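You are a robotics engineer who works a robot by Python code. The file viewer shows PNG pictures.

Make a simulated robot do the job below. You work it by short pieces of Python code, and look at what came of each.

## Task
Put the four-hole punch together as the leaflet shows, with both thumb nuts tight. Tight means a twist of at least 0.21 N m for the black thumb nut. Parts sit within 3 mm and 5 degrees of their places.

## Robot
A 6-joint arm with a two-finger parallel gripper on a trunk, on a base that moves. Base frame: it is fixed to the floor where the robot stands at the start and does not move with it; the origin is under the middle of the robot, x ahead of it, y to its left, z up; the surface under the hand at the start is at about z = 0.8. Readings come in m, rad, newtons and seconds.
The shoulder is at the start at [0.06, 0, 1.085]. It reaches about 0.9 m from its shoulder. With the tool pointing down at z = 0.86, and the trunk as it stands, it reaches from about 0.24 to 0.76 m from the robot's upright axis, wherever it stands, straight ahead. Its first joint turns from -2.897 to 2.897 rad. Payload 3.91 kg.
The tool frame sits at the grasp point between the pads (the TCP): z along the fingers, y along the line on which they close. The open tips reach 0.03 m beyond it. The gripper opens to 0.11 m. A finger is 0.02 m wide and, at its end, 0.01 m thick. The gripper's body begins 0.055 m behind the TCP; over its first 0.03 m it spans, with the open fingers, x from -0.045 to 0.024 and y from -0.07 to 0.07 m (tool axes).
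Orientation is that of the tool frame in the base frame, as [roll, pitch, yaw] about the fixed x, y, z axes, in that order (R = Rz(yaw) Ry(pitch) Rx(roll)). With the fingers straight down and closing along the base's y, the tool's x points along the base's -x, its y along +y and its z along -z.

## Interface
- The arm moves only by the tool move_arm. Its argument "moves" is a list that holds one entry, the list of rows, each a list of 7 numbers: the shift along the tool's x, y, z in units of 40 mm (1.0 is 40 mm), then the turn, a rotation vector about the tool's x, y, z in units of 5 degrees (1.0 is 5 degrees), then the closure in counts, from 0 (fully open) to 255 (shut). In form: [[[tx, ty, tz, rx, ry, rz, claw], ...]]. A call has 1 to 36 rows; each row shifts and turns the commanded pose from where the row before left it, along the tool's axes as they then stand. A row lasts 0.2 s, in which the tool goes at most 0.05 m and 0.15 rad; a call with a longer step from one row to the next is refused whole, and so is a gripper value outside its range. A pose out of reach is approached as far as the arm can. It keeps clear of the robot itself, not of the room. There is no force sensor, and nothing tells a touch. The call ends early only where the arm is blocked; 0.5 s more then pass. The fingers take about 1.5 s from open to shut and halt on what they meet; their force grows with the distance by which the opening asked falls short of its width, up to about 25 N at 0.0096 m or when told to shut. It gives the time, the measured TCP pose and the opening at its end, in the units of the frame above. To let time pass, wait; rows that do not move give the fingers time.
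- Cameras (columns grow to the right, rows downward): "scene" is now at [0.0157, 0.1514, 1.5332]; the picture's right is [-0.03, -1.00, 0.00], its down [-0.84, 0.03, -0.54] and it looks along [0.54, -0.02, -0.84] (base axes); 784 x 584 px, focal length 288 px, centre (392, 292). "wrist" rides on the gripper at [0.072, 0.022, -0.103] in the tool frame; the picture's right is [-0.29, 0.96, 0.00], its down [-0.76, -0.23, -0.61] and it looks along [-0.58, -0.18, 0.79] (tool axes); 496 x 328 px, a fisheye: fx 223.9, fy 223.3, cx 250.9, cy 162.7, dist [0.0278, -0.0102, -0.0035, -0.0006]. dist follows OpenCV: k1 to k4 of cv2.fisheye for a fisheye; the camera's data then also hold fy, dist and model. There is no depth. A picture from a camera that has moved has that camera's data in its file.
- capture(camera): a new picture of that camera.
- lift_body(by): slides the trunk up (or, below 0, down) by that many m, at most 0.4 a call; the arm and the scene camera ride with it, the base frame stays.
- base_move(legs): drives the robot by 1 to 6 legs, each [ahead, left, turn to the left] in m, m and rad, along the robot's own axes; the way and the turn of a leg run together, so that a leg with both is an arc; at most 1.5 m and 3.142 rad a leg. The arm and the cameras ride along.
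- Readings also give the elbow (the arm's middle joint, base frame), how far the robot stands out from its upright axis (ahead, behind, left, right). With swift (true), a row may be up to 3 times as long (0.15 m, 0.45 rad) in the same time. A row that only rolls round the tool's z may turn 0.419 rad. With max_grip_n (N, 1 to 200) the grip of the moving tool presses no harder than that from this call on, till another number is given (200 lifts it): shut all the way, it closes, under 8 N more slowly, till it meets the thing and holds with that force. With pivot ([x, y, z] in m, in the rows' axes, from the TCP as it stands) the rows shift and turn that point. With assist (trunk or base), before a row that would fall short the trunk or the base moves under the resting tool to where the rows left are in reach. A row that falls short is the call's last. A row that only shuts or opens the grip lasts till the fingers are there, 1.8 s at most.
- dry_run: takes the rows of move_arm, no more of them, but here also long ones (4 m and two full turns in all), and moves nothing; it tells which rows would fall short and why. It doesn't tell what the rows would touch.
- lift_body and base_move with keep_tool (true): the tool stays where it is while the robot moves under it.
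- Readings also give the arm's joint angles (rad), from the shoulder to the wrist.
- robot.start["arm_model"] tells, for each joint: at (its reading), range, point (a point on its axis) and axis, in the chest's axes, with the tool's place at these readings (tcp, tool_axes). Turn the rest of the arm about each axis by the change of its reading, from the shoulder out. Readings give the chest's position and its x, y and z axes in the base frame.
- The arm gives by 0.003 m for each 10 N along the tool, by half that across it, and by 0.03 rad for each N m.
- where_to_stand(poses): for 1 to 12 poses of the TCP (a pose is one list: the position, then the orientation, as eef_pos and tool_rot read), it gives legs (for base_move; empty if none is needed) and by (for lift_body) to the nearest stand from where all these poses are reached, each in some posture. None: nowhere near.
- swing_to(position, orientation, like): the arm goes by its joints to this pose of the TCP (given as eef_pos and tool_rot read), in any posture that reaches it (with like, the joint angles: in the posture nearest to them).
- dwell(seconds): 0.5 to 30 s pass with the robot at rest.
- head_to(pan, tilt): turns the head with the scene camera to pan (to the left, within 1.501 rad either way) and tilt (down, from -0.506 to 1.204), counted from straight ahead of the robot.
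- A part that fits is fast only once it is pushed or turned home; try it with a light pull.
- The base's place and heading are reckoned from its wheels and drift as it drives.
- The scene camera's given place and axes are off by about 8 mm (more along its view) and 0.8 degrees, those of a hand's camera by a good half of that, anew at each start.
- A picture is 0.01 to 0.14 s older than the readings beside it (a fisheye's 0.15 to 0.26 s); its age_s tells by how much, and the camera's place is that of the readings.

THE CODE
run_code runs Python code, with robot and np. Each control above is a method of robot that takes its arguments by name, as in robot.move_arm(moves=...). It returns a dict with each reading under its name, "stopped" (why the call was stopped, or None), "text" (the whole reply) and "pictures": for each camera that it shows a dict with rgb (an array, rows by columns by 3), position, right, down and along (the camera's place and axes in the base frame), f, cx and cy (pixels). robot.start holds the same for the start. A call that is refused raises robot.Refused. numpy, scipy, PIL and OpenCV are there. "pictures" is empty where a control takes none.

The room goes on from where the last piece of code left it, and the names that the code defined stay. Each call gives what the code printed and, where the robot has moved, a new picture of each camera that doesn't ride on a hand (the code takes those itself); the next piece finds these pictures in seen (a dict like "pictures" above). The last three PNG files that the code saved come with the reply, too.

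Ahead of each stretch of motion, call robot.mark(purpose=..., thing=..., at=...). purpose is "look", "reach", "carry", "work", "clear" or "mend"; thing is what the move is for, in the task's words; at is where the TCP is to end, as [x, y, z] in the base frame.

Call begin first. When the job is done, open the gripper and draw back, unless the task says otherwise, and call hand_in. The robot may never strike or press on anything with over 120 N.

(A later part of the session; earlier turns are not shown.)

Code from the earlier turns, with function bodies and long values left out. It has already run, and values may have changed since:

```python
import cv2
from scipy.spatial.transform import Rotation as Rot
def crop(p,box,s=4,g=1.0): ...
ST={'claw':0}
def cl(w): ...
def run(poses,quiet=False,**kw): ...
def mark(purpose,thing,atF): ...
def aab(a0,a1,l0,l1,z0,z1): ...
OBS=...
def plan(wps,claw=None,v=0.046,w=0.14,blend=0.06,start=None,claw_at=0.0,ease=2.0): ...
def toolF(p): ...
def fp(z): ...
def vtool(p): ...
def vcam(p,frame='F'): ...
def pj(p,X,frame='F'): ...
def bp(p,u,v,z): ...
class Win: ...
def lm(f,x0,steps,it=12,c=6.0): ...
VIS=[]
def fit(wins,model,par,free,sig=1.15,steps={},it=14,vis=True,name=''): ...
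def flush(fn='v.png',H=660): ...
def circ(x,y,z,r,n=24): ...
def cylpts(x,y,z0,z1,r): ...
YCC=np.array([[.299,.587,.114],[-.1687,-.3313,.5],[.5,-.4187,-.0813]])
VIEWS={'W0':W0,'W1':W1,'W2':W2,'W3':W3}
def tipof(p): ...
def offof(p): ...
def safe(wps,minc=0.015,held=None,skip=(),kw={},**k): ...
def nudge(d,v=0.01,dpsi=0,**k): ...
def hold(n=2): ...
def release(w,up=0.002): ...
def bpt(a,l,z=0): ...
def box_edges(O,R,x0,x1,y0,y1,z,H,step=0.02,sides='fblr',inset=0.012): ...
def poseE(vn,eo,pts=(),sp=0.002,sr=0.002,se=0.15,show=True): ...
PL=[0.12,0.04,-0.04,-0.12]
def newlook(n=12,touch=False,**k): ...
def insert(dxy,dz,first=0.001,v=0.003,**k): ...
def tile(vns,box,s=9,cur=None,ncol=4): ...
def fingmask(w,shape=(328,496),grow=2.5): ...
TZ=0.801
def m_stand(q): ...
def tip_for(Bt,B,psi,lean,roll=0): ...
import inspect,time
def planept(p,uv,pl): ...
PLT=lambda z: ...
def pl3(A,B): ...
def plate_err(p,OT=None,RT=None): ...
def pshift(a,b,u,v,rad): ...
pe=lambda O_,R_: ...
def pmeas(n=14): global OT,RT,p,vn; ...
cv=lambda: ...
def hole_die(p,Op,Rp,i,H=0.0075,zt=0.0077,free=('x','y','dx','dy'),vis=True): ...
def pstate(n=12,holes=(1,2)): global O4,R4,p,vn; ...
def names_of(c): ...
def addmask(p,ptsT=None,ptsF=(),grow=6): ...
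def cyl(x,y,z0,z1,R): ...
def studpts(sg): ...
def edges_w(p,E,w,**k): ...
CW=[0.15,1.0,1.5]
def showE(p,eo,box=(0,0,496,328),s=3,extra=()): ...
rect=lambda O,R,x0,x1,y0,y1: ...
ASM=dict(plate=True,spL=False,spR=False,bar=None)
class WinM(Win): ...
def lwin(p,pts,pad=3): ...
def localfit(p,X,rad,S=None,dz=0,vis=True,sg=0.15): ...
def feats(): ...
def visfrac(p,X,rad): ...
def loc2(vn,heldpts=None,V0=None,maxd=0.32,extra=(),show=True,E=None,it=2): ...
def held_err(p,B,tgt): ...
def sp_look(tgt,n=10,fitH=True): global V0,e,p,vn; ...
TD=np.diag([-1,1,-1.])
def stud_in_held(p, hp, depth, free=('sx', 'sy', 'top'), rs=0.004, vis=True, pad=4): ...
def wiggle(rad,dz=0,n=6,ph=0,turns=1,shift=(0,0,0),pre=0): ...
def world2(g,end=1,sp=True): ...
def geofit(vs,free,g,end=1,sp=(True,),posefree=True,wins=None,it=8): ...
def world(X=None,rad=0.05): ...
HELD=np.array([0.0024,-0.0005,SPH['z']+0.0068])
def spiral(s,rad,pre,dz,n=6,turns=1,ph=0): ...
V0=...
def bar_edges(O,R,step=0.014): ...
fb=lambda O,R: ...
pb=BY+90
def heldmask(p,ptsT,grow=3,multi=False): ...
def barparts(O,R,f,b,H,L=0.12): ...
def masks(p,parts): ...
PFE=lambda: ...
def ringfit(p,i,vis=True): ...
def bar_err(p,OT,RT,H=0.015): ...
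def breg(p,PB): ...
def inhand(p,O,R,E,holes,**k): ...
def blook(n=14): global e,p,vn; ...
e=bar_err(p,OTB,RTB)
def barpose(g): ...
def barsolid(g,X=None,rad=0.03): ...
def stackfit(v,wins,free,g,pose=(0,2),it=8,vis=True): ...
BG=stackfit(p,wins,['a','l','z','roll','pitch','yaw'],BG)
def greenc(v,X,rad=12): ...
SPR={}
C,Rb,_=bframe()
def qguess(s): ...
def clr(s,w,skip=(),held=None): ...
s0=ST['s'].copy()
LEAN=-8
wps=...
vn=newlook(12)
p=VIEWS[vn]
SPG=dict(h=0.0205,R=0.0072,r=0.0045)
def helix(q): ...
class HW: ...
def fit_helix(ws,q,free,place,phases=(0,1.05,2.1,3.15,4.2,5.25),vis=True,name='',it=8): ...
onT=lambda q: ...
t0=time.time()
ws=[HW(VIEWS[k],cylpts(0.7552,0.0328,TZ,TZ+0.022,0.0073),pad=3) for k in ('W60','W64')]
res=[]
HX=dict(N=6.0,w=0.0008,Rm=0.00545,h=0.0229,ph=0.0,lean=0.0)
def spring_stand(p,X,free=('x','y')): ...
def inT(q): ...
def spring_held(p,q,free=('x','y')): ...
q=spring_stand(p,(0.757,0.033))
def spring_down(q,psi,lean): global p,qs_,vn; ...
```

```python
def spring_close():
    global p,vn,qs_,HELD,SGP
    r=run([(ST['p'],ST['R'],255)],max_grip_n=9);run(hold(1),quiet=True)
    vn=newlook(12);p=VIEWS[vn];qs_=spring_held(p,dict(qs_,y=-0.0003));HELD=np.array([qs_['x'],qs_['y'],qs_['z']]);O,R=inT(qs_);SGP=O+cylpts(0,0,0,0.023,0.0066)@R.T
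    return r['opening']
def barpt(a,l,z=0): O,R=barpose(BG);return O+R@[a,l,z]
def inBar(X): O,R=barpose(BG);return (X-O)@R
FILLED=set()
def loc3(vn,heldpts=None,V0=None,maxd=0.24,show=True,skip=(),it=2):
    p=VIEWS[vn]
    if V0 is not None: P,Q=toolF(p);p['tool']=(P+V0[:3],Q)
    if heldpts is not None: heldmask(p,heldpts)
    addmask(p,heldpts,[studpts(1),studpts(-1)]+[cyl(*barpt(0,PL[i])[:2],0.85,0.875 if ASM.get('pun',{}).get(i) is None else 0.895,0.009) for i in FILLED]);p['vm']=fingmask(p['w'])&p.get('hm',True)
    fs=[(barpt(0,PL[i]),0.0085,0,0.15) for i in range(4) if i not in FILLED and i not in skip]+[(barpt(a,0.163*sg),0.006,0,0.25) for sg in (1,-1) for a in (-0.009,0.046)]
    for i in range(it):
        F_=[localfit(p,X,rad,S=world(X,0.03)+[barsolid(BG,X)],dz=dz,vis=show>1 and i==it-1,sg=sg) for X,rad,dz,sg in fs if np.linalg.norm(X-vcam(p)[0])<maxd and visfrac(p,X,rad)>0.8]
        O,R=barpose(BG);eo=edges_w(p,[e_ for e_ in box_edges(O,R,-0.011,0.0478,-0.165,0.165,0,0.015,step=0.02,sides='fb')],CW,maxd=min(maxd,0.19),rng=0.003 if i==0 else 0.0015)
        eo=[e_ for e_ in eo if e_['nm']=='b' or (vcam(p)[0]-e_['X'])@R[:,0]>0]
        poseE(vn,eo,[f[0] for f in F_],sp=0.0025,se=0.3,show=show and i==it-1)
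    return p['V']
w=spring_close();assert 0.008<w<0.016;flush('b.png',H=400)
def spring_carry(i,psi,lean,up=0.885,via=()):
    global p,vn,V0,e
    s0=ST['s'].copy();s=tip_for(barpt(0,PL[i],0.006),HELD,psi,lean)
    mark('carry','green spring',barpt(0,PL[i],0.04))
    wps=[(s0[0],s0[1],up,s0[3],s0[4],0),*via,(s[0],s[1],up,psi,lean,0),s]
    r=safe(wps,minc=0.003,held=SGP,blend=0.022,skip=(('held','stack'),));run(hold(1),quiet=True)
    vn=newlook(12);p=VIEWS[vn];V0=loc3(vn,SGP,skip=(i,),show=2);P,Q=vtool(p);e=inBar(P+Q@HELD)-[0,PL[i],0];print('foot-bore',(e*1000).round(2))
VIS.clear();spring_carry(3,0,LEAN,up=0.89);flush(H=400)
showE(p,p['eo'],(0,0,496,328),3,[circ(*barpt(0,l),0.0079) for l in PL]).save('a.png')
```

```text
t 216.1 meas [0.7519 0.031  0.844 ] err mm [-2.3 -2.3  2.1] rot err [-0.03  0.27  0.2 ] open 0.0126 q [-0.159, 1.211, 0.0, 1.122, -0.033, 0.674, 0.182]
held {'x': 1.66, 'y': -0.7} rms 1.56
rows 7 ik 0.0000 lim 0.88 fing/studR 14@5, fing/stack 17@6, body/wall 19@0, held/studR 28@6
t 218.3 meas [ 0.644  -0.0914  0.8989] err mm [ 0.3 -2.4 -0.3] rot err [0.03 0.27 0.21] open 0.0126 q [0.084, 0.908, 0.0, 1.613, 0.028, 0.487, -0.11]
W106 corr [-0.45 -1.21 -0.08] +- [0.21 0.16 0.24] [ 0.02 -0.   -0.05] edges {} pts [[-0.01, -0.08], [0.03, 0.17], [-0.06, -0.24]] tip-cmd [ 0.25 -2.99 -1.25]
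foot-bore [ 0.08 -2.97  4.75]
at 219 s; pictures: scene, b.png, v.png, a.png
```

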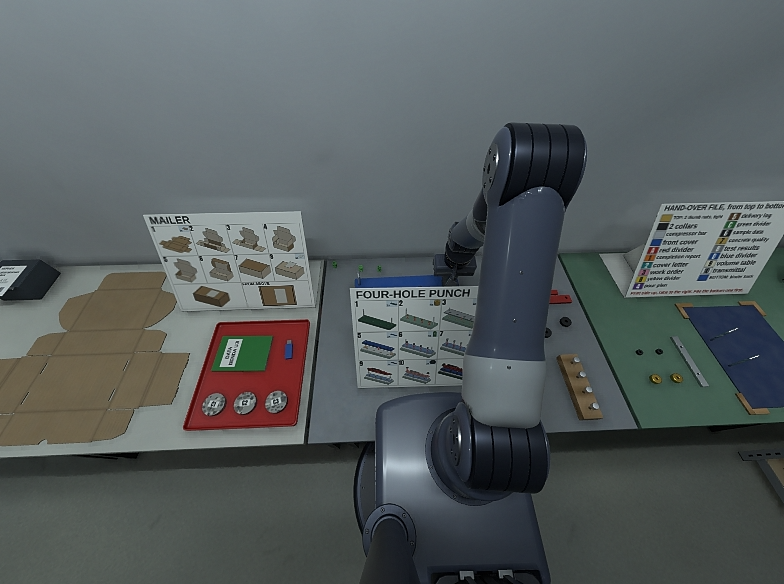

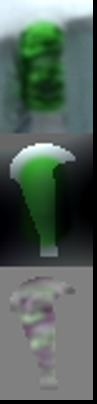

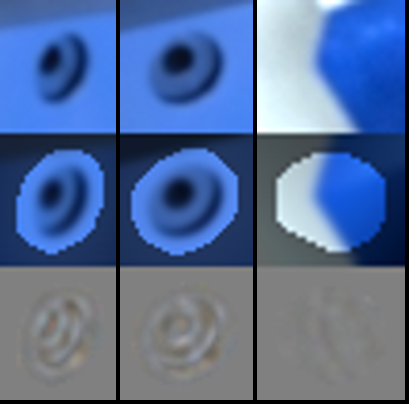

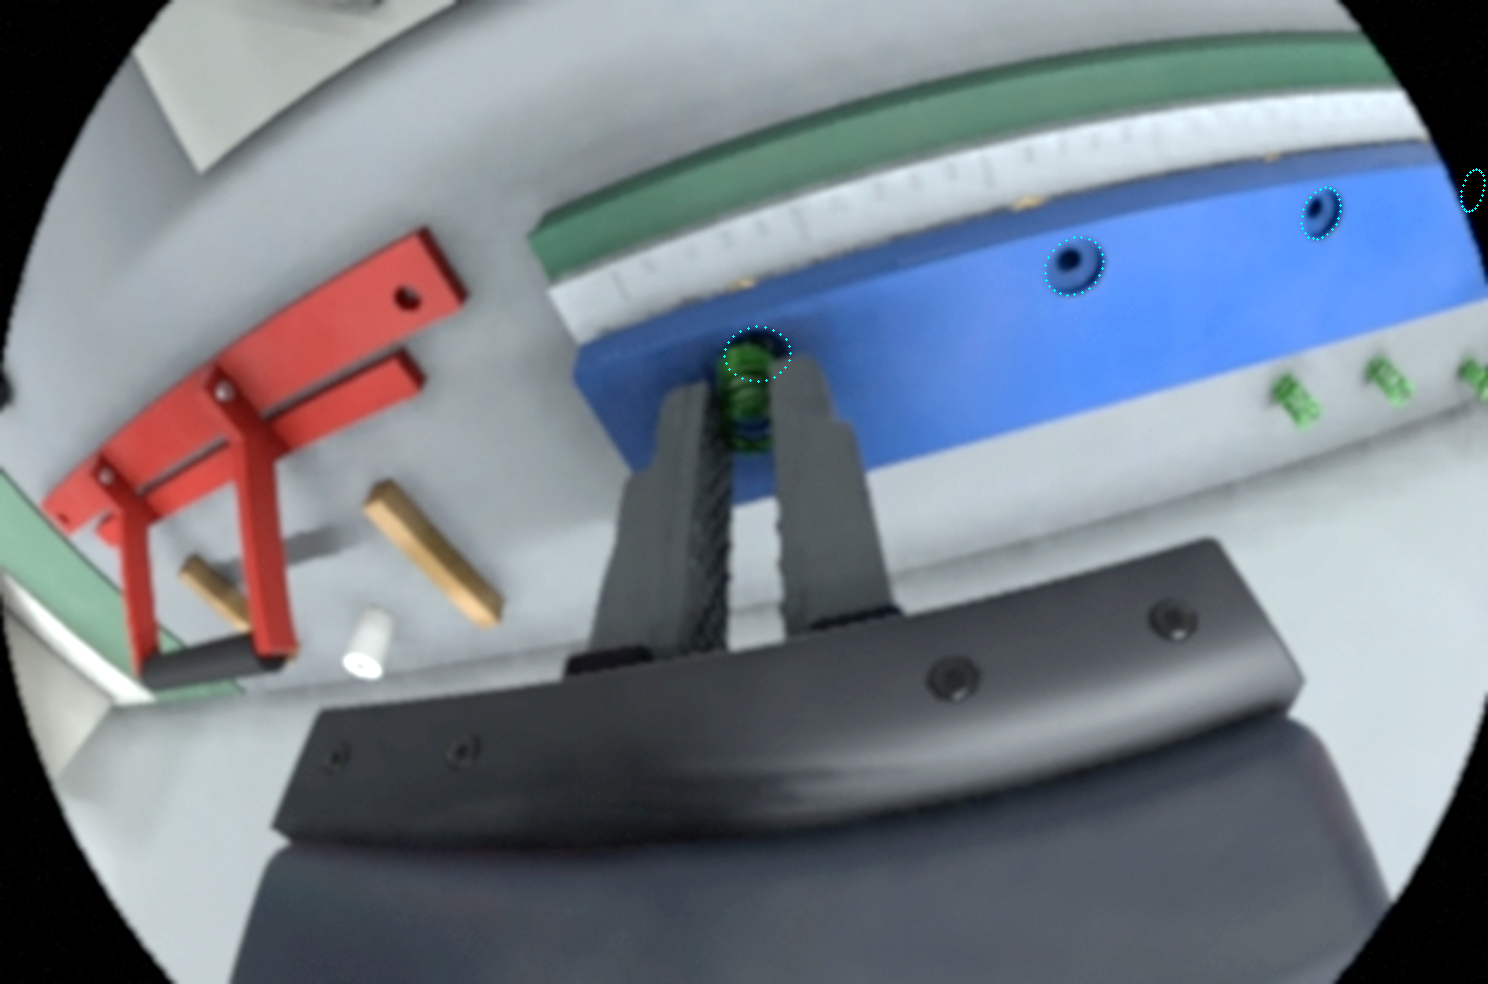

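```python
BRV=vn;VIS.clear();tool0=p['tool']
wins=[(bpt(-0.011,l,0.031),0.005,0.022) for l in (-0.08,-0.04,0.0)]+[(bpt(-0.034,l,0.004),0.011,0.018) for l in (-0.125,-0.06)]+[(bpt(0,l,0.031),0.008,0) for l in (-0.04,0.04)]+[(bpt(0.047,l,0.031),0.005,0) for l in (-0.05,)]+[(bpt(-0.036,-0.166,0),0.008,0.018)]
g=stackfit(p,wins,['a','l','z','H'],BG,pose=(0,1,2),it=6);flush(H=450);p['tool']=tool0
def foot_look(i,n=10):
    global vn,p,V0,e
    vn=newlook(n);p=VIEWS[vn];V0=loc3(vn,SGP,V0,skip=(i,));P,Q=vtool(p);e=inBar(P+Q@HELD)-[0,PL[i],0];print('foot-bore',(e*1000).round(2))
    O,R=inT(qs_);showE(p,[],(205,85,295,165),12,[circ(*barpt(0,PL[i]),0.0079),P+(O+circ(0,0,0,0.0063)@R.T)@Q.T]).save('a.png')
r=nudge(Rb@[-e[0],-e[1],0.0012-e[2]],v=0.004,quiet=True);run(hold(1),quiet=True);foot_look(3)
```

```text
{'a': -1.81, 'l': 0.81, 'z': 32.73, 'H': 18.23} pose [-0.81  0.12  1.14] rms 1.30
W107 corr [0.39 1.33 0.24] +- [0.2  0.16 0.22] [ 0.01  0.02 -0.04] edges {'b': (1, 0.22)} pts [[-0.03, -0.07], [0.06, 0.16], [-0.08, -0.1]] tip-cmd [-0.81 -2.15  0.37]
foot-bore [-1.02  0.88  2.82]
at 220 s; pictures: scene, v.png, a.png
```

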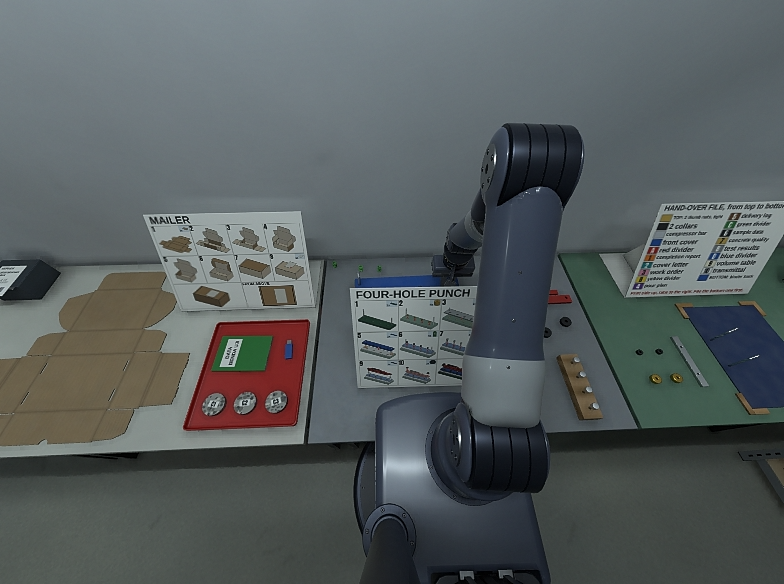

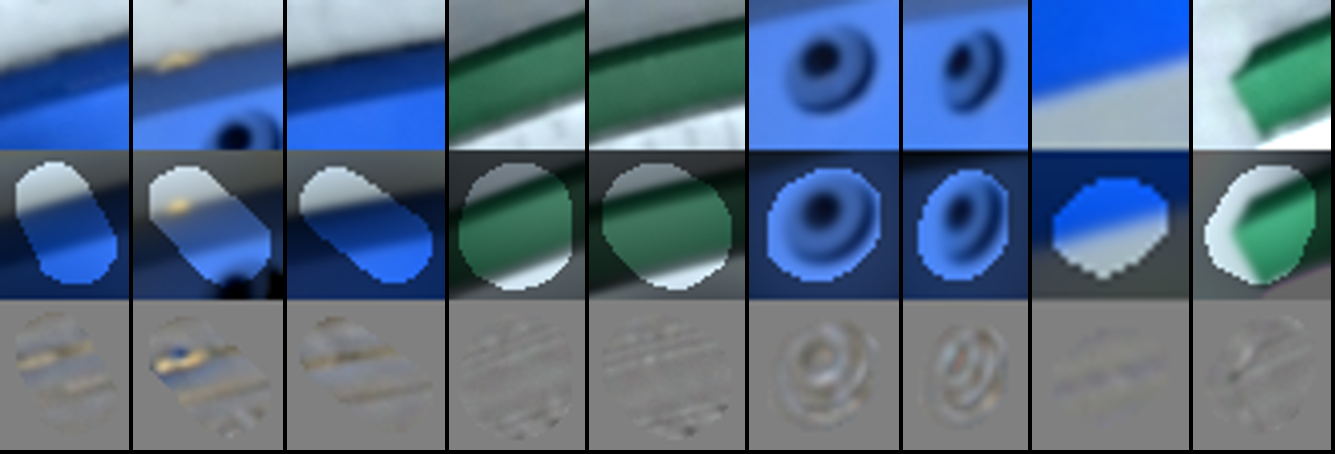

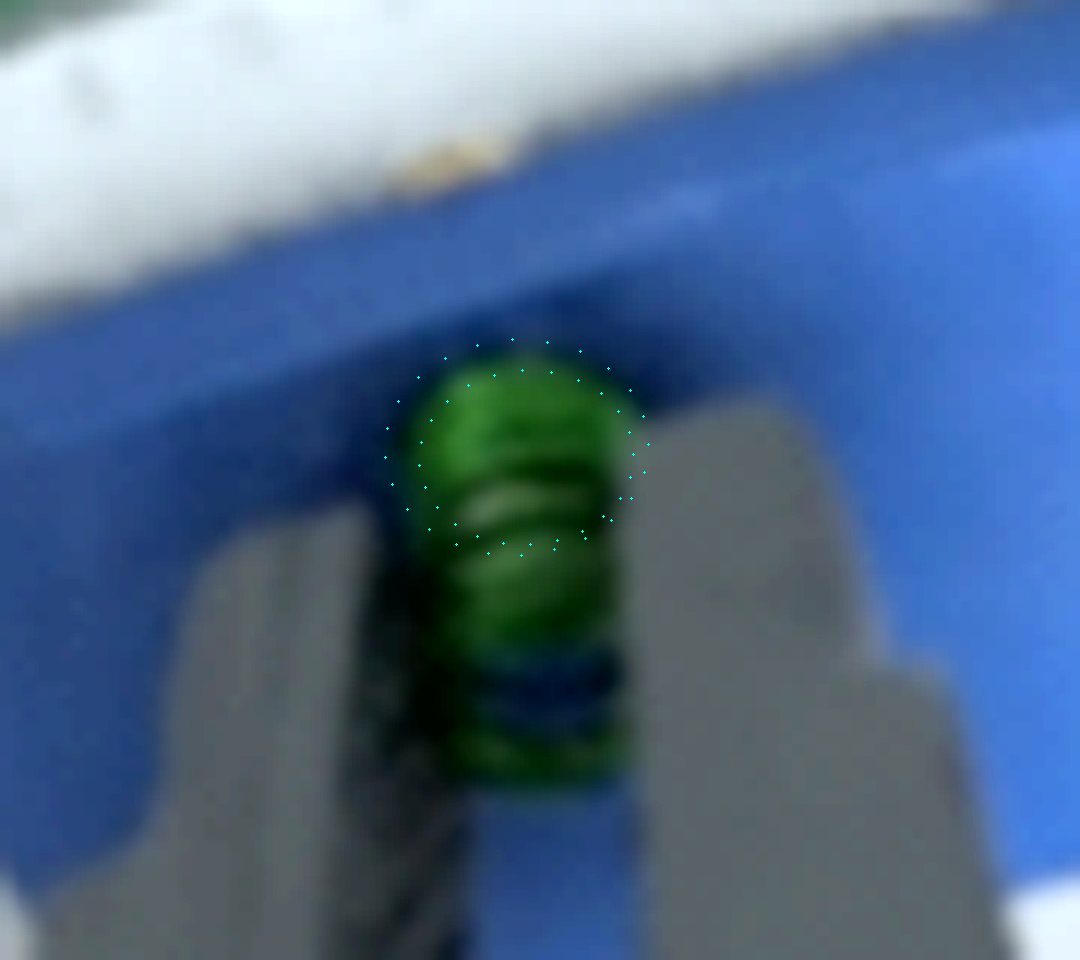

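```python
r=insert((Rb@[-e[0]*0.9,-e[1]*0.9,0])[:2],e[2]+0.0032,first=0.0015,v=0.002);foot_look(3)
```

```text
W108 corr [ 0.11 -0.68 -0.48] +- [0.19 0.15 0.21] [-0.01  0.03 -0.01] edges {'b': (2, 0.17)} pts [[-0.02, -0.08], [0.06, 0.2], [-0.08, -0.07]] tip-cmd [-0.65 -1.38  0.54]
foot-bore [ 0.08  0.85 -3.03]
at 221 s; pictures: scene, a.png
```

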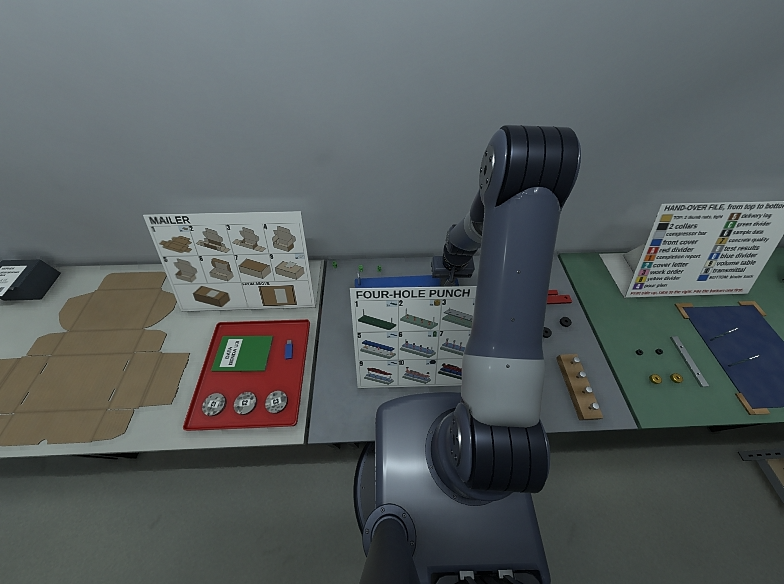

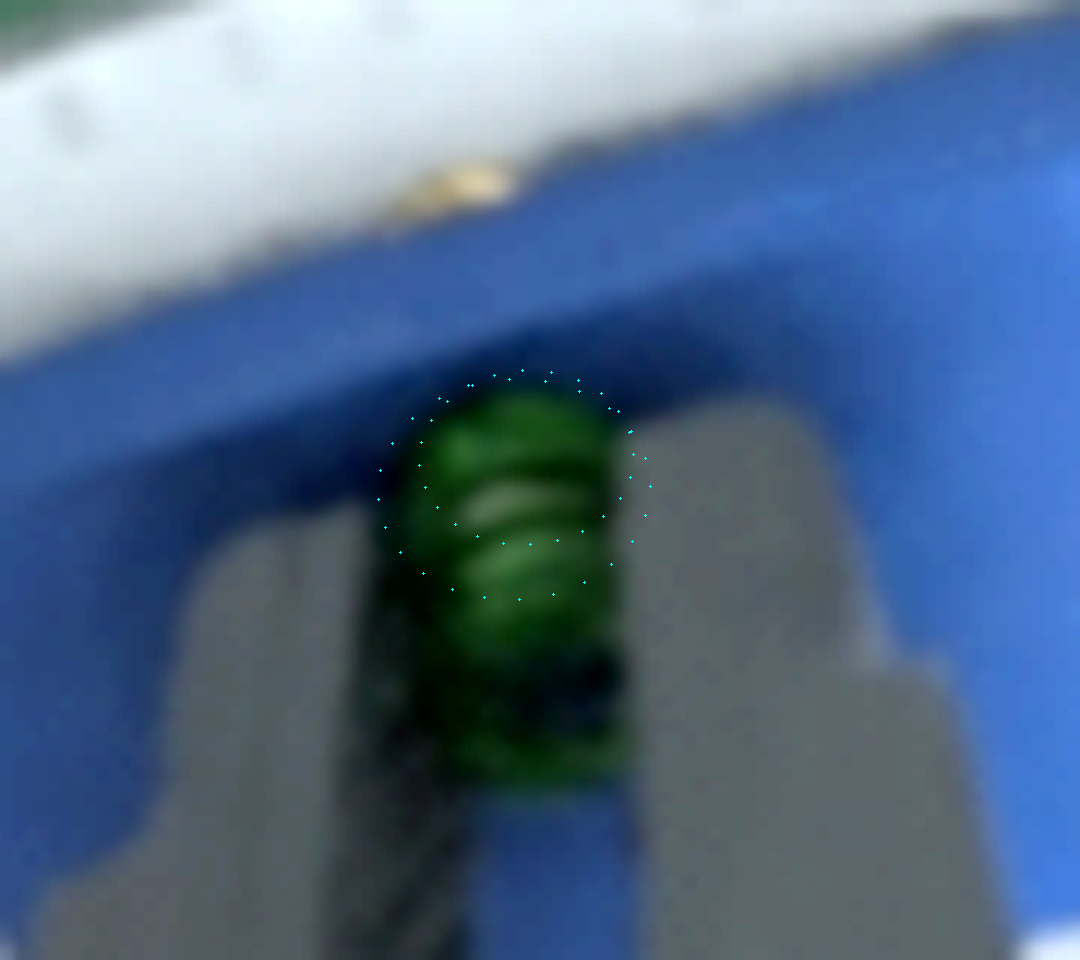

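```python
def spring_release(i):
    global vn,p,V0
    mark('clear','green spring',barpt(0,PL[i],0.07))
    r=release(0.028,up=0);run(hold(1),quiet=True);FILLED.add(i)
    vn=newlook(10);p=VIEWS[vn];V0=loc3(vn,None,V0,show=False)
    showE(p,[],(205,85,295,165),12,[circ(*barpt(0,PL[i]),0.0079),circ(*barpt(0,PL[i],0.02),0.0068)]).save('b.png')
spring_release(3)
```

```text
at 222 s; pictures: scene, b.png
```

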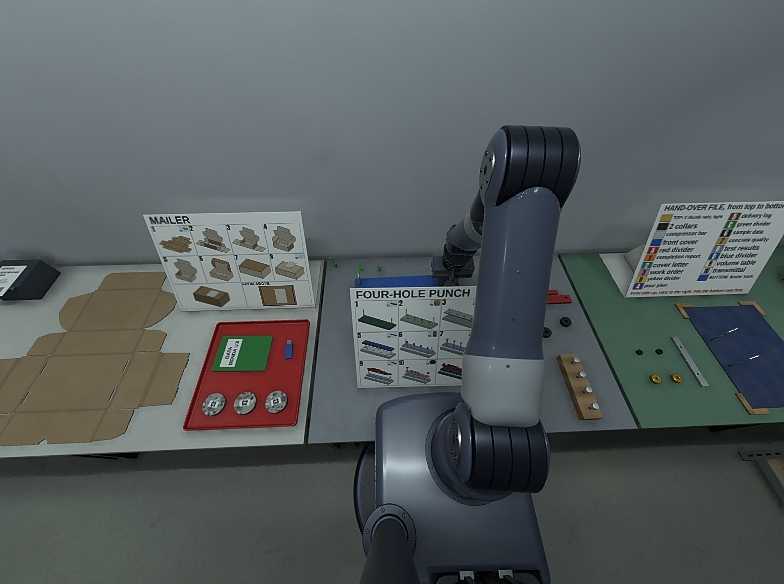

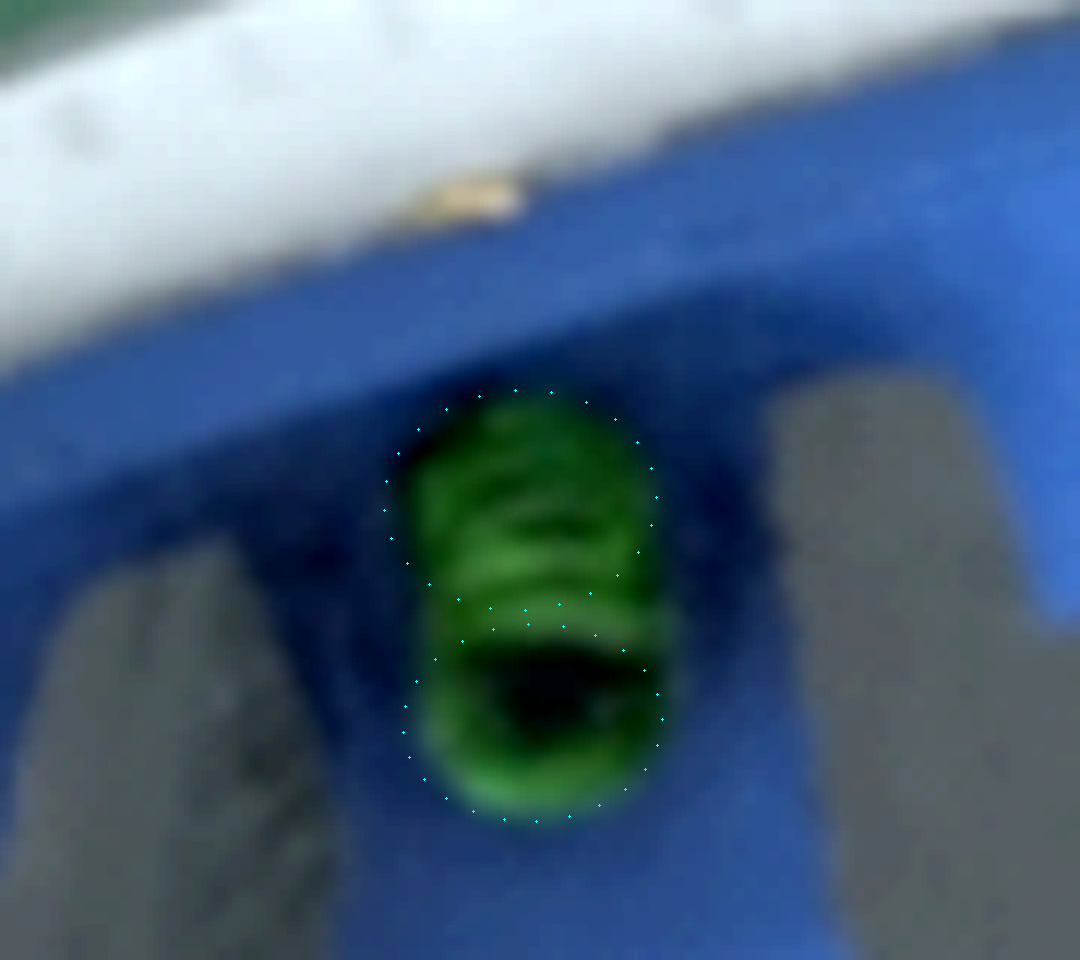

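```python
def addspring(i): X=barpt(0,PL[i]);OBS['spr%d'%i]=aab(X[0]-0.007,X[0]+0.007,X[1]-0.007,X[1]+0.007,X[2],X[2]+0.021)
addspring(3);BG['H']=0.0175
def spring_reach(k,psi,lean,via=(),up=0.888,minc=0.004):
    global p,vn,q
    s0=ST['s'].copy();q=SPR[k]
    wps=[(s0[0],s0[1],up,s0[3],s0[4],0),*via,(q['x'],q['y'],up-0.005,psi,lean,0),(q['x'],q['y'],0.834,psi,lean,0)]
    mark('reach','green spring',(q['x'],q['y'],0.842))
    r=safe(wps,minc=minc,blend=0.02,claw=cl(0.028));run(hold(1),quiet=True)
    vn=newlook(12);p=VIEWS[vn];VIS.clear();q=spring_stand(p,(q['x'],q['y']));print(tipof(p),offof(p))
LEAN=-7;spring_reach(2,0,LEAN);assert np.hypot(q['x']-SPR[2]['x'],q['y']-SPR[2]['y'])<0.005
Bt=spring_down(q,0,LEAN);crop(p,(150,60,350,230),5,0.8).save('a.png')
if abs(Bt[0]-0.0015)<0.003 and abs(Bt[1])<0.002 and 0.038<Bt[2]<0.045: w=spring_close()
flush(H=400)
```

```text
rows 8 ik 0.0000 lim 0.85 fing/spr3 5@0, fing/studR 13@0, body/wall 21@7, fing/stack 25@0
t 224.1 meas [0.7506 0.1216 0.8651] err mm [-0.7  1.1  1.3] rot err [-0.02  0.24 -0.03] open 0.0282 q [-0.312, 1.211, 0.0, 1.028, -0.049, 0.789, 0.344]
spring {'x': 754.28, 'y': 118.2} rms 2.66
[0.7548 0.1197 0.835 ] [-0.0002 -0.0008  0.001 ]
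rows 3 ik 0.0000 lim 0.80 cam/studL 18@2, body/wall 21@0, fing/stack 30@2, wrist/wall 32@0
t 225.4 meas [0.7498 0.1176 0.8422] err mm [-1.1 -1.4  0.9] rot err [-0.02  0.24 -0.03] open 0.0282 q [-0.305, 1.253, 0.0, 1.021, -0.051, 0.754, 0.339]
spring {'x': 755.2, 'y': 119.24} rms 2.17
spring foot in tool [ 0.13  1.92 41.9 ] tip [0.7539 0.1173 0.8128]
t 227.3 meas [0.7494 0.1175 0.8427] err mm [-1.4 -1.5  1.4] rot err [ 0.09  0.01 -0.01] open 0.0128 q [-0.305, 1.251, 0.0, 1.025, -0.047, 0.749, 0.337]
held {'x': 0.66, 'y': -0.67} rms 1.71
at 228 s; pictures: scene, a.png, v.png
```

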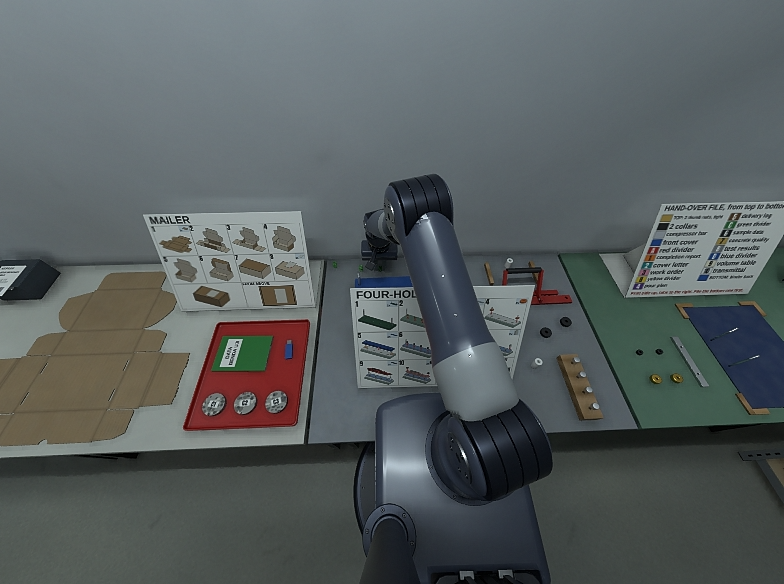

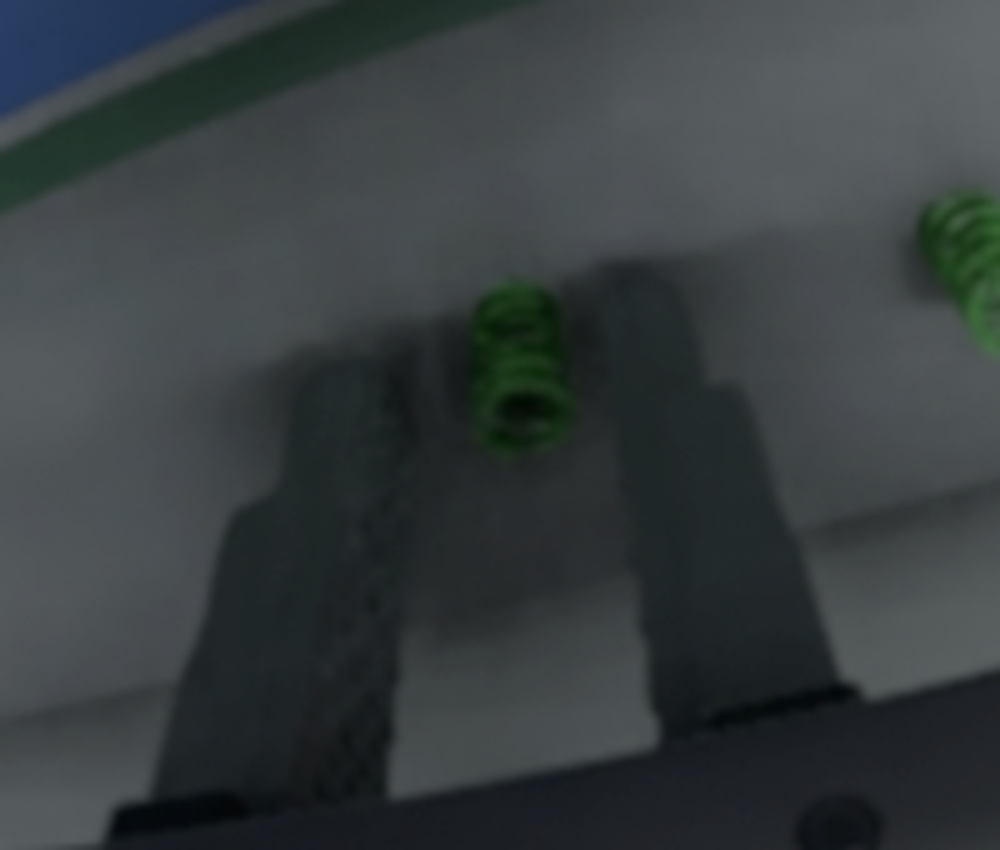

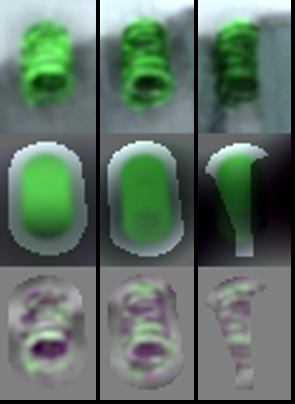

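```python
def spring_carry(i,psi,lean,up=0.885,via=(),bias=(0,-0.002,0),minc=0.003):
    global p,vn,V0,e
    s0=ST['s'].copy();s=tip_for(barpt(0,PL[i],0.0055)-bias,HELD,psi,lean)
    mark('carry','green spring',barpt(0,PL[i],0.04))
    wps=[(s0[0],s0[1],up,s0[3],s0[4],0),*via,(s[0],s[1],up,psi,lean,0),s]
    r=safe(wps,minc=minc,held=SGP,blend=0.022,skip=(('held','stack'),));run(hold(1),quiet=True)
    vn=newlook(12);p=VIEWS[vn];V0=loc3(vn,SGP,skip=(i,));P,Q=vtool(p);e=inBar(P+Q@HELD)-[0,PL[i],0];print('foot-bore',(e*1000).round(2))
def spring_seat(i):
    assert np.hypot(*e[:2])<0.006 and 0.0005<e[2]<0.01
    if np.hypot(*e[:2])>0.0012 or e[2]>0.004:
        nudge(Rb@[-e[0],-e[1],0.0012-e[2]],v=0.004,quiet=True);run(hold(1),quiet=True);foot_look(i)
    insert((Rb@[-e[0]*0.9,-e[1]*0.9,0])[:2],e[2]+0.003,first=max(0.0003,min(0.0015,e[2]-0.001)),v=0.002);foot_look(i)
spring_carry(2,0,LEAN,up=0.89);spring_seat(2)
```

```text
rows 7 ik 0.0000 lim 0.84 fing/stack 16@6, body/wall 21@0, cam/studL 32@0, wrist/wall 32@0
t 229.4 meas [ 0.6418 -0.0064  0.8987] err mm [1.9 0.8 0.2] rot err [0.37 0.12 0.02] open 0.0127 q [-0.108, 0.908, 0.0, 1.611, -0.017, 0.503, 0.122]
W113 corr [-0.67  0.23 -0.33] +- [0.17 0.19 0.19] [-0.01 -0.   -0.04] edges {} pts [[-0.04, -0.07], [0.04, 0.1], [-0.07, -0.12]] tip-cmd [ 0.71  0.46 -0.59]
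foot-bore [0.83 2.5  4.9 ]
W114 corr [-0.4   0.61 -0.65] +- [0.18 0.19 0.19] [ 0.02 -0.   -0.06] edges {} pts [[-0.03, -0.09], [0.05, 0.15], [-0.07, -0.19]] tip-cmd [-1.71 -0.53  0.05]
foot-bore [-2.48 -0.89  1.84]
W115 corr [ 0.26  0.38 -0.48] +- [0.2  0.19 0.19] [ 0.09  0.03 -0.01] edges {'b': (2, 0.11)} pts [[0.04, -0.07], [-0.02, 0.17], [-0.37, -0.23], [0.53, 0.03]] tip-cmd [-1.14 -1.15  0.85]
foot-bore [ 0.28 -0.74 -2.21]
at 232 s; pictures: scene, a.png
```

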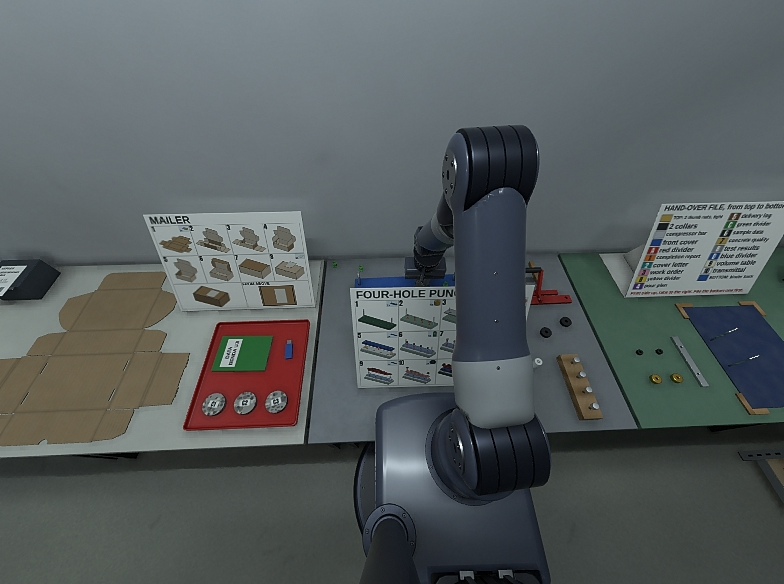

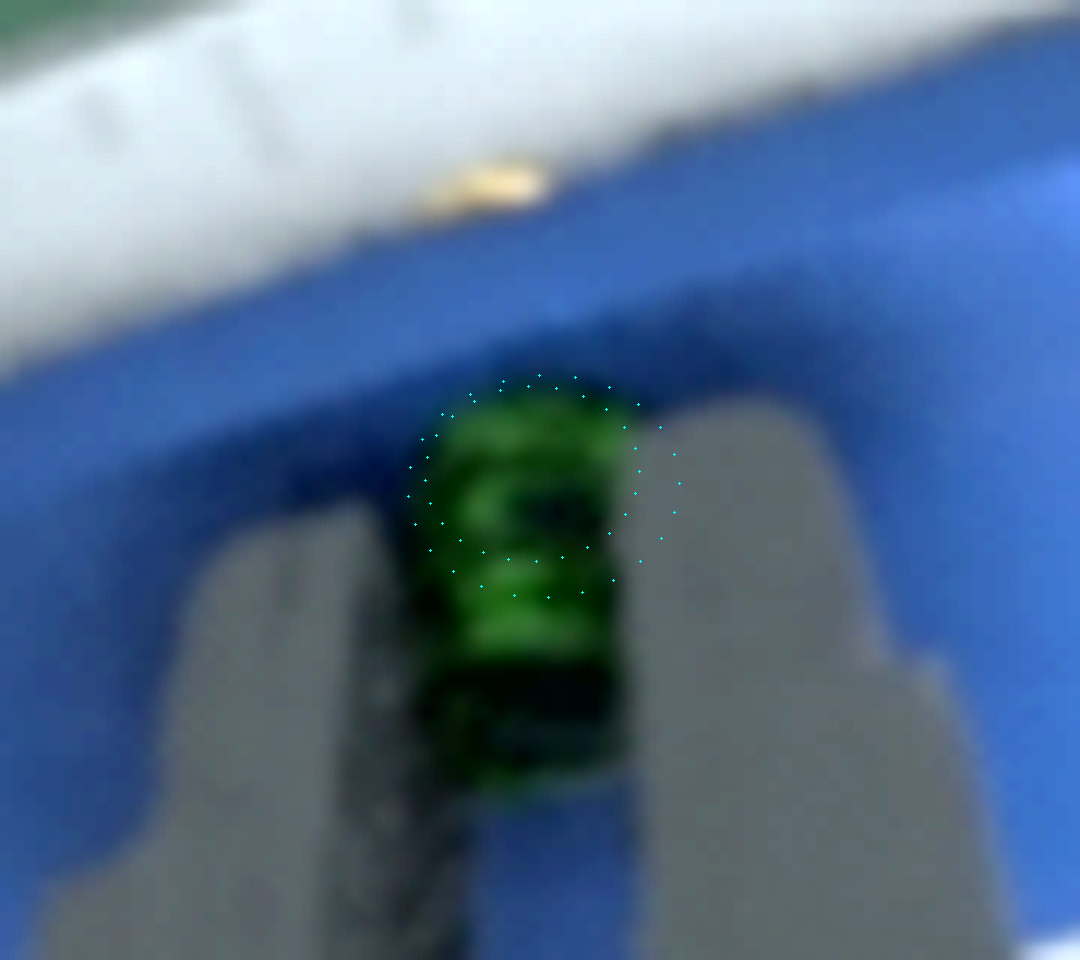

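```python
tile(['W113','W114','W115'],(225,100,275,160),9,ncol=3).save('a.png');spring_release(2);addspring(2)
```

```text
at 233 s; pictures: scene, a.png, b.png
```

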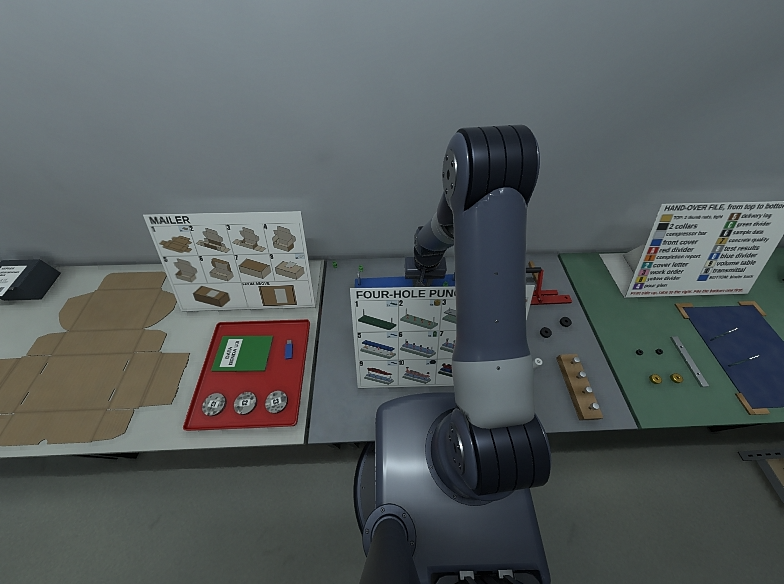

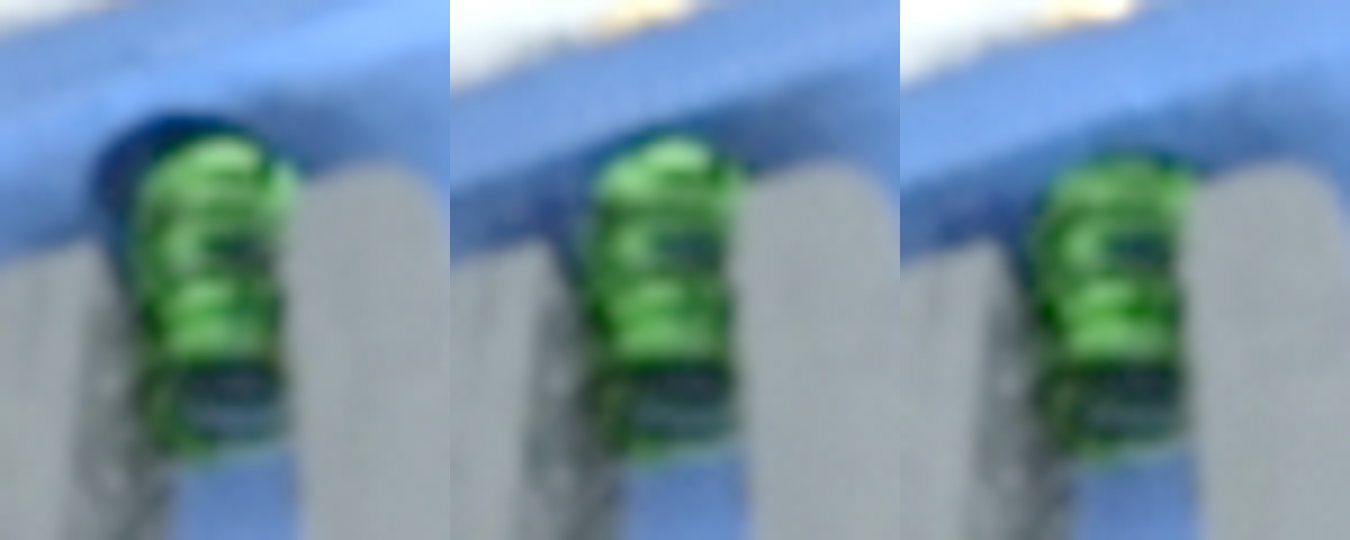

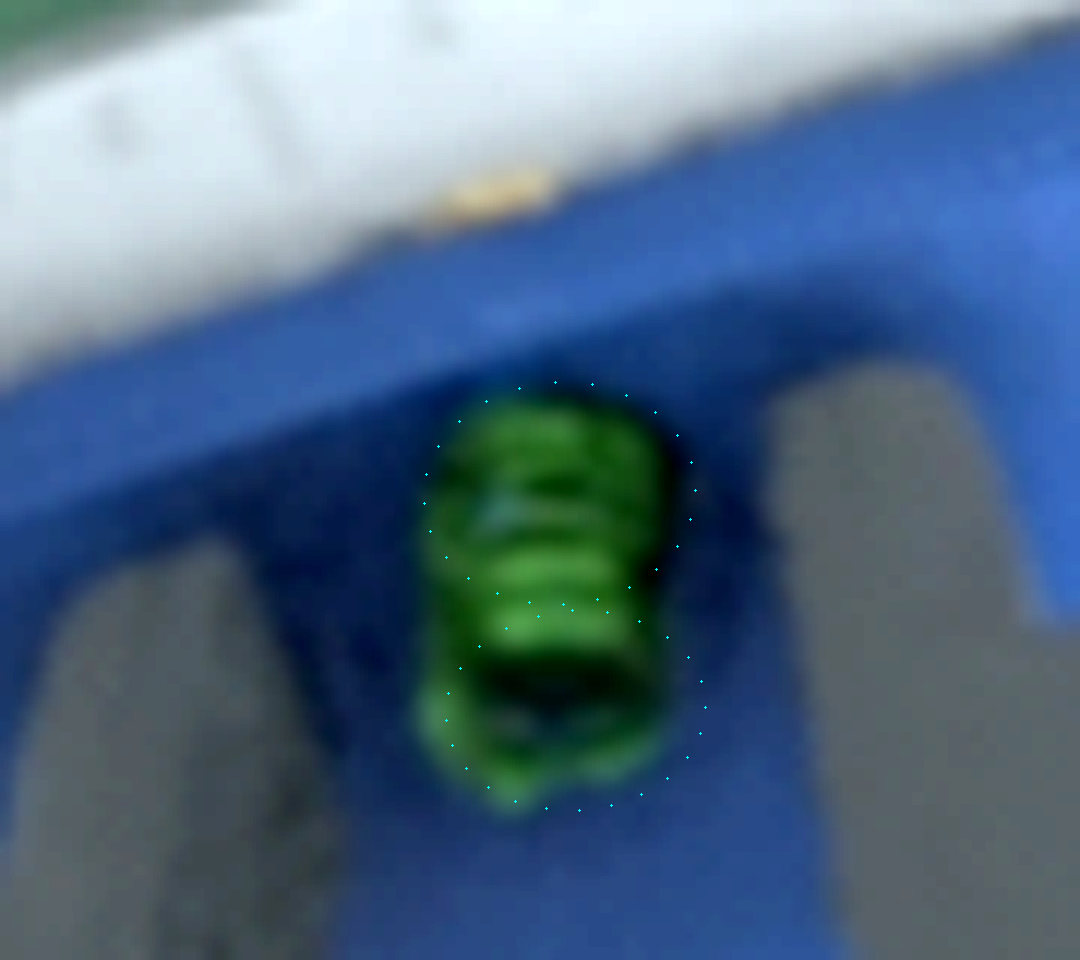

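```python
for psi,ln in ((-8,-8),(-10,-10),(-6,-7)): print(psi,ln,clr((SPR[3]['x'],SPR[3]['y'],0.812,psi,ln),0.028)[1])
LEAN=-9;spring_reach(3,-8,LEAN,via=[(0.715,0.09,0.895,-3,-8,0)]);assert np.hypot(q['x']-SPR[3]['x'],q['y']-SPR[3]['y'])<0.005
Bt=spring_down(q,-8,LEAN);crop(p,(150,60,350,230),5,0.8).save('a.png')
if abs(Bt[0]-0.0015)<0.003 and abs(Bt[1])<0.0022 and 0.038<Bt[2]<0.045: w=spring_close()
flush(H=400)
```

```text
-8 -8 [(np.float64(0.011687212733699437), 'body', 'wall'), (np.float64(0.022476574848577315), 'cam', 'studL')]
-10 -10 [(np.float64(0.012819985553363278), 'body', 'wall'), (np.float64(0.023942293888537938), 'cam', 'studL')]
-6 -7 [(np.float64(0.012167438743299397), 'body', 'wall'), (np.float64(0.02073816083423367), 'cam', 'studL')]
rows 8 ik 0.0000 lim 0.80 fing/spr2 6@0, body/wall 13@7, fing/stack 25@0, cam/leaflet 37@0
t 235.2 meas [0.7534 0.1867 0.8662] err mm [1.  1.2 2.6] rot err [ 0.08 -0.06 -0.15] open 0.0283 q [-0.426, 1.255, 0.0, 0.925, -0.108, 0.829, 0.635]
spring {'x': 758.23, 'y': 183.14} rms 2.79
[0.7585 0.1861 0.8363] [0.0013 0.0013 0.0023]
rows 4 ik 0.0000 lim 0.75 body/wall 13@0, cam/studL 18@3, fing/stack 30@3, wrist/wall 37@0
t 236.5 meas [0.7521 0.1817 0.8416] err mm [-0.1 -0.8  1.7] rot err [ 0.19 -0.08 -0.13] open 0.0283 q [-0.417, 1.295, 0.0, 0.925, -0.112, 0.787, 0.632]
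spring {'x': 756.6, 'y': 183.0} rms 1.90
spring foot in tool [ 1.34  3.03 41.57] tip [0.7557 0.18   0.8126]
at 237 s; pictures: scene, a.png, v.png
```

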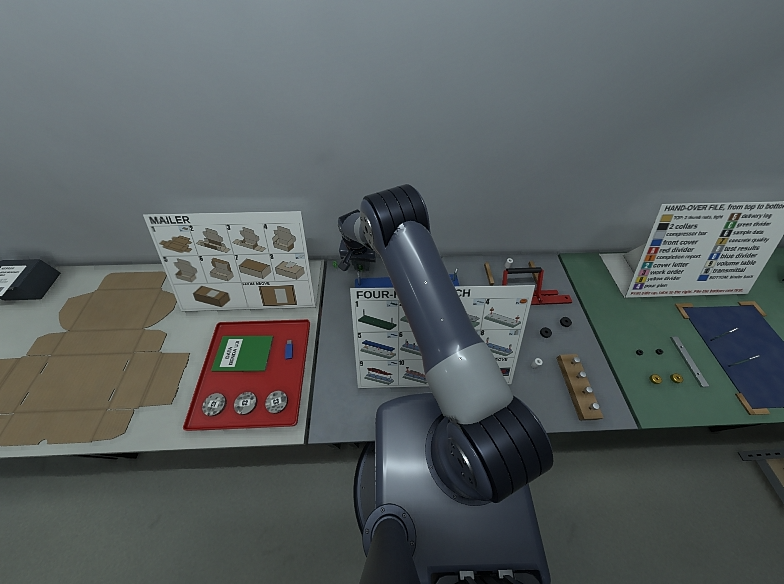

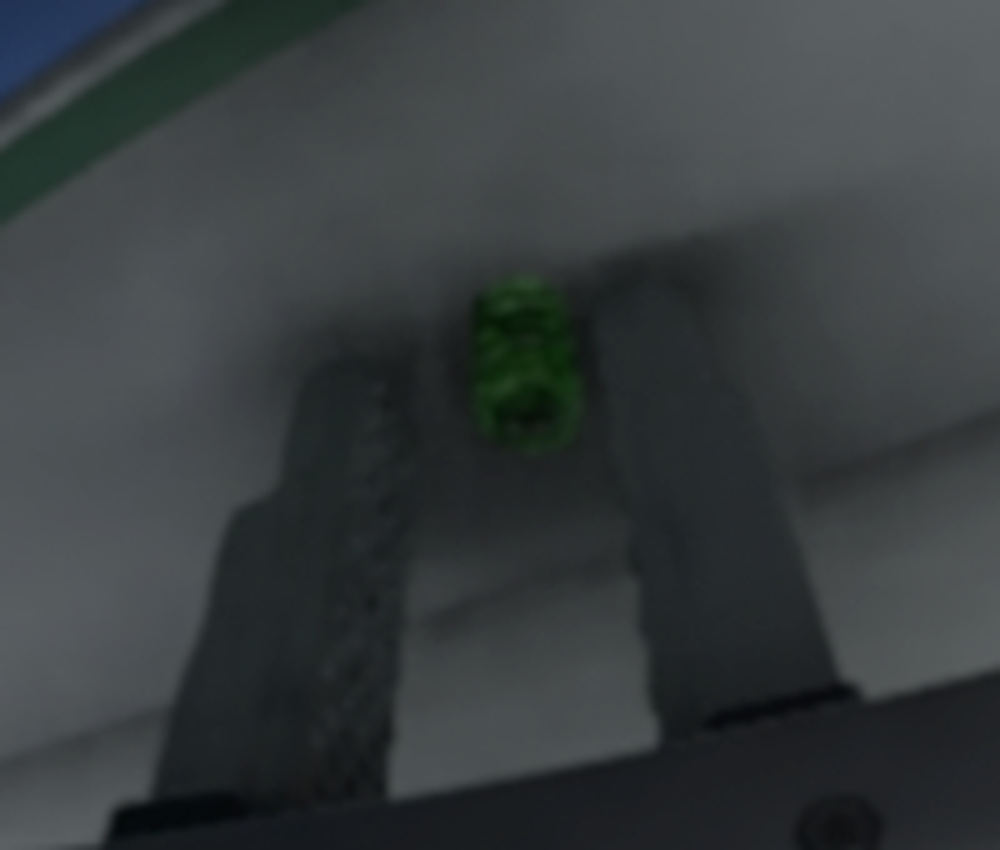

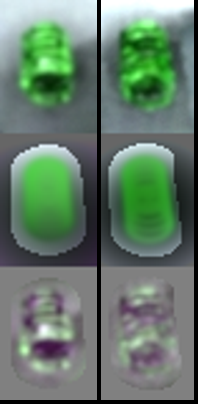

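```python
def shift_close(Bt,dx=0):
    d=ST['R']@[dx,Bt[1]+0.0003,0];d[2]=0;s=ST['s'].copy();s[:3]+=d;po,_=plan([s],ease=0);r=run(po,quiet=True);ST['s']=s;return spring_close()
VIS.clear();w=shift_close(Bt);assert 0.0115<w<0.0145;flush('b.png',H=400)
spring_carry(1,-4,LEAN,up=0.892,via=[(0.715,0.10,0.895,-6,LEAN,0)],bias=(0,-0.0008,0));spring_seat(1)
```

```text
t 239.4 meas [0.7538 0.1862 0.8424] err mm [1.1 0.3 2.5] rot err [ 0.29  0.2  -0.06] open 0.0132 q [-0.422, 1.304, 0.0, 0.906, -0.108, 0.801, 0.634]
held {'x': 1.55, 'y': -0.65} rms 1.67
rows 8 ik 0.0000 lim 0.78 body/wall 13@0, fing/stack 16@7, cam/prop 28@7, cam/leaflet 31@6
t 241.8 meas [0.6372 0.0711 0.9004] err mm [ 1.4 -0.7  2.3] rot err [-0.08  0.13 -0.05] open 0.0132 q [-0.293, 0.913, 0.0, 1.59, -0.113, 0.497, 0.457]
W120 corr [ 0.81 -0.72 -1.09] +- [0.48 0.31 0.74] [-0.06  0.02  0.  ] edges {} pts [[0.08, 0.12], [0.04, -0.68], [-0.51, 0.01]] tip-cmd [ 0.65 -0.45  1.8 ]
foot-bore [0.63 0.33 7.3 ]
W121 corr [0.58 1.39 0.29] +- [0.45 0.29 0.56] [-0.01  0.02 -0.03] edges {'b': (2, 0.11)} pts [[0.08, 0.11], [0.06, -0.65], [-0.36, 0.17]] tip-cmd [-0.5  -0.94  1.76]
foot-bore [-1.19 -0.43  1.16]
W122 corr [ 0.69  0.78 -0.77] +- [0.48 0.28 0.57] [ 0.01  0.06 -0.07] edges {'b': (3, 0.18)} pts [[0.06, 0.16], [0.22, -0.63], [-0.5, 0.24]] tip-cmd [-0.18 -0.5   4.07]
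foot-bore [ 0.25  0.4  -0.69]
at 244 s; pictures: scene, b.png, a.png
```

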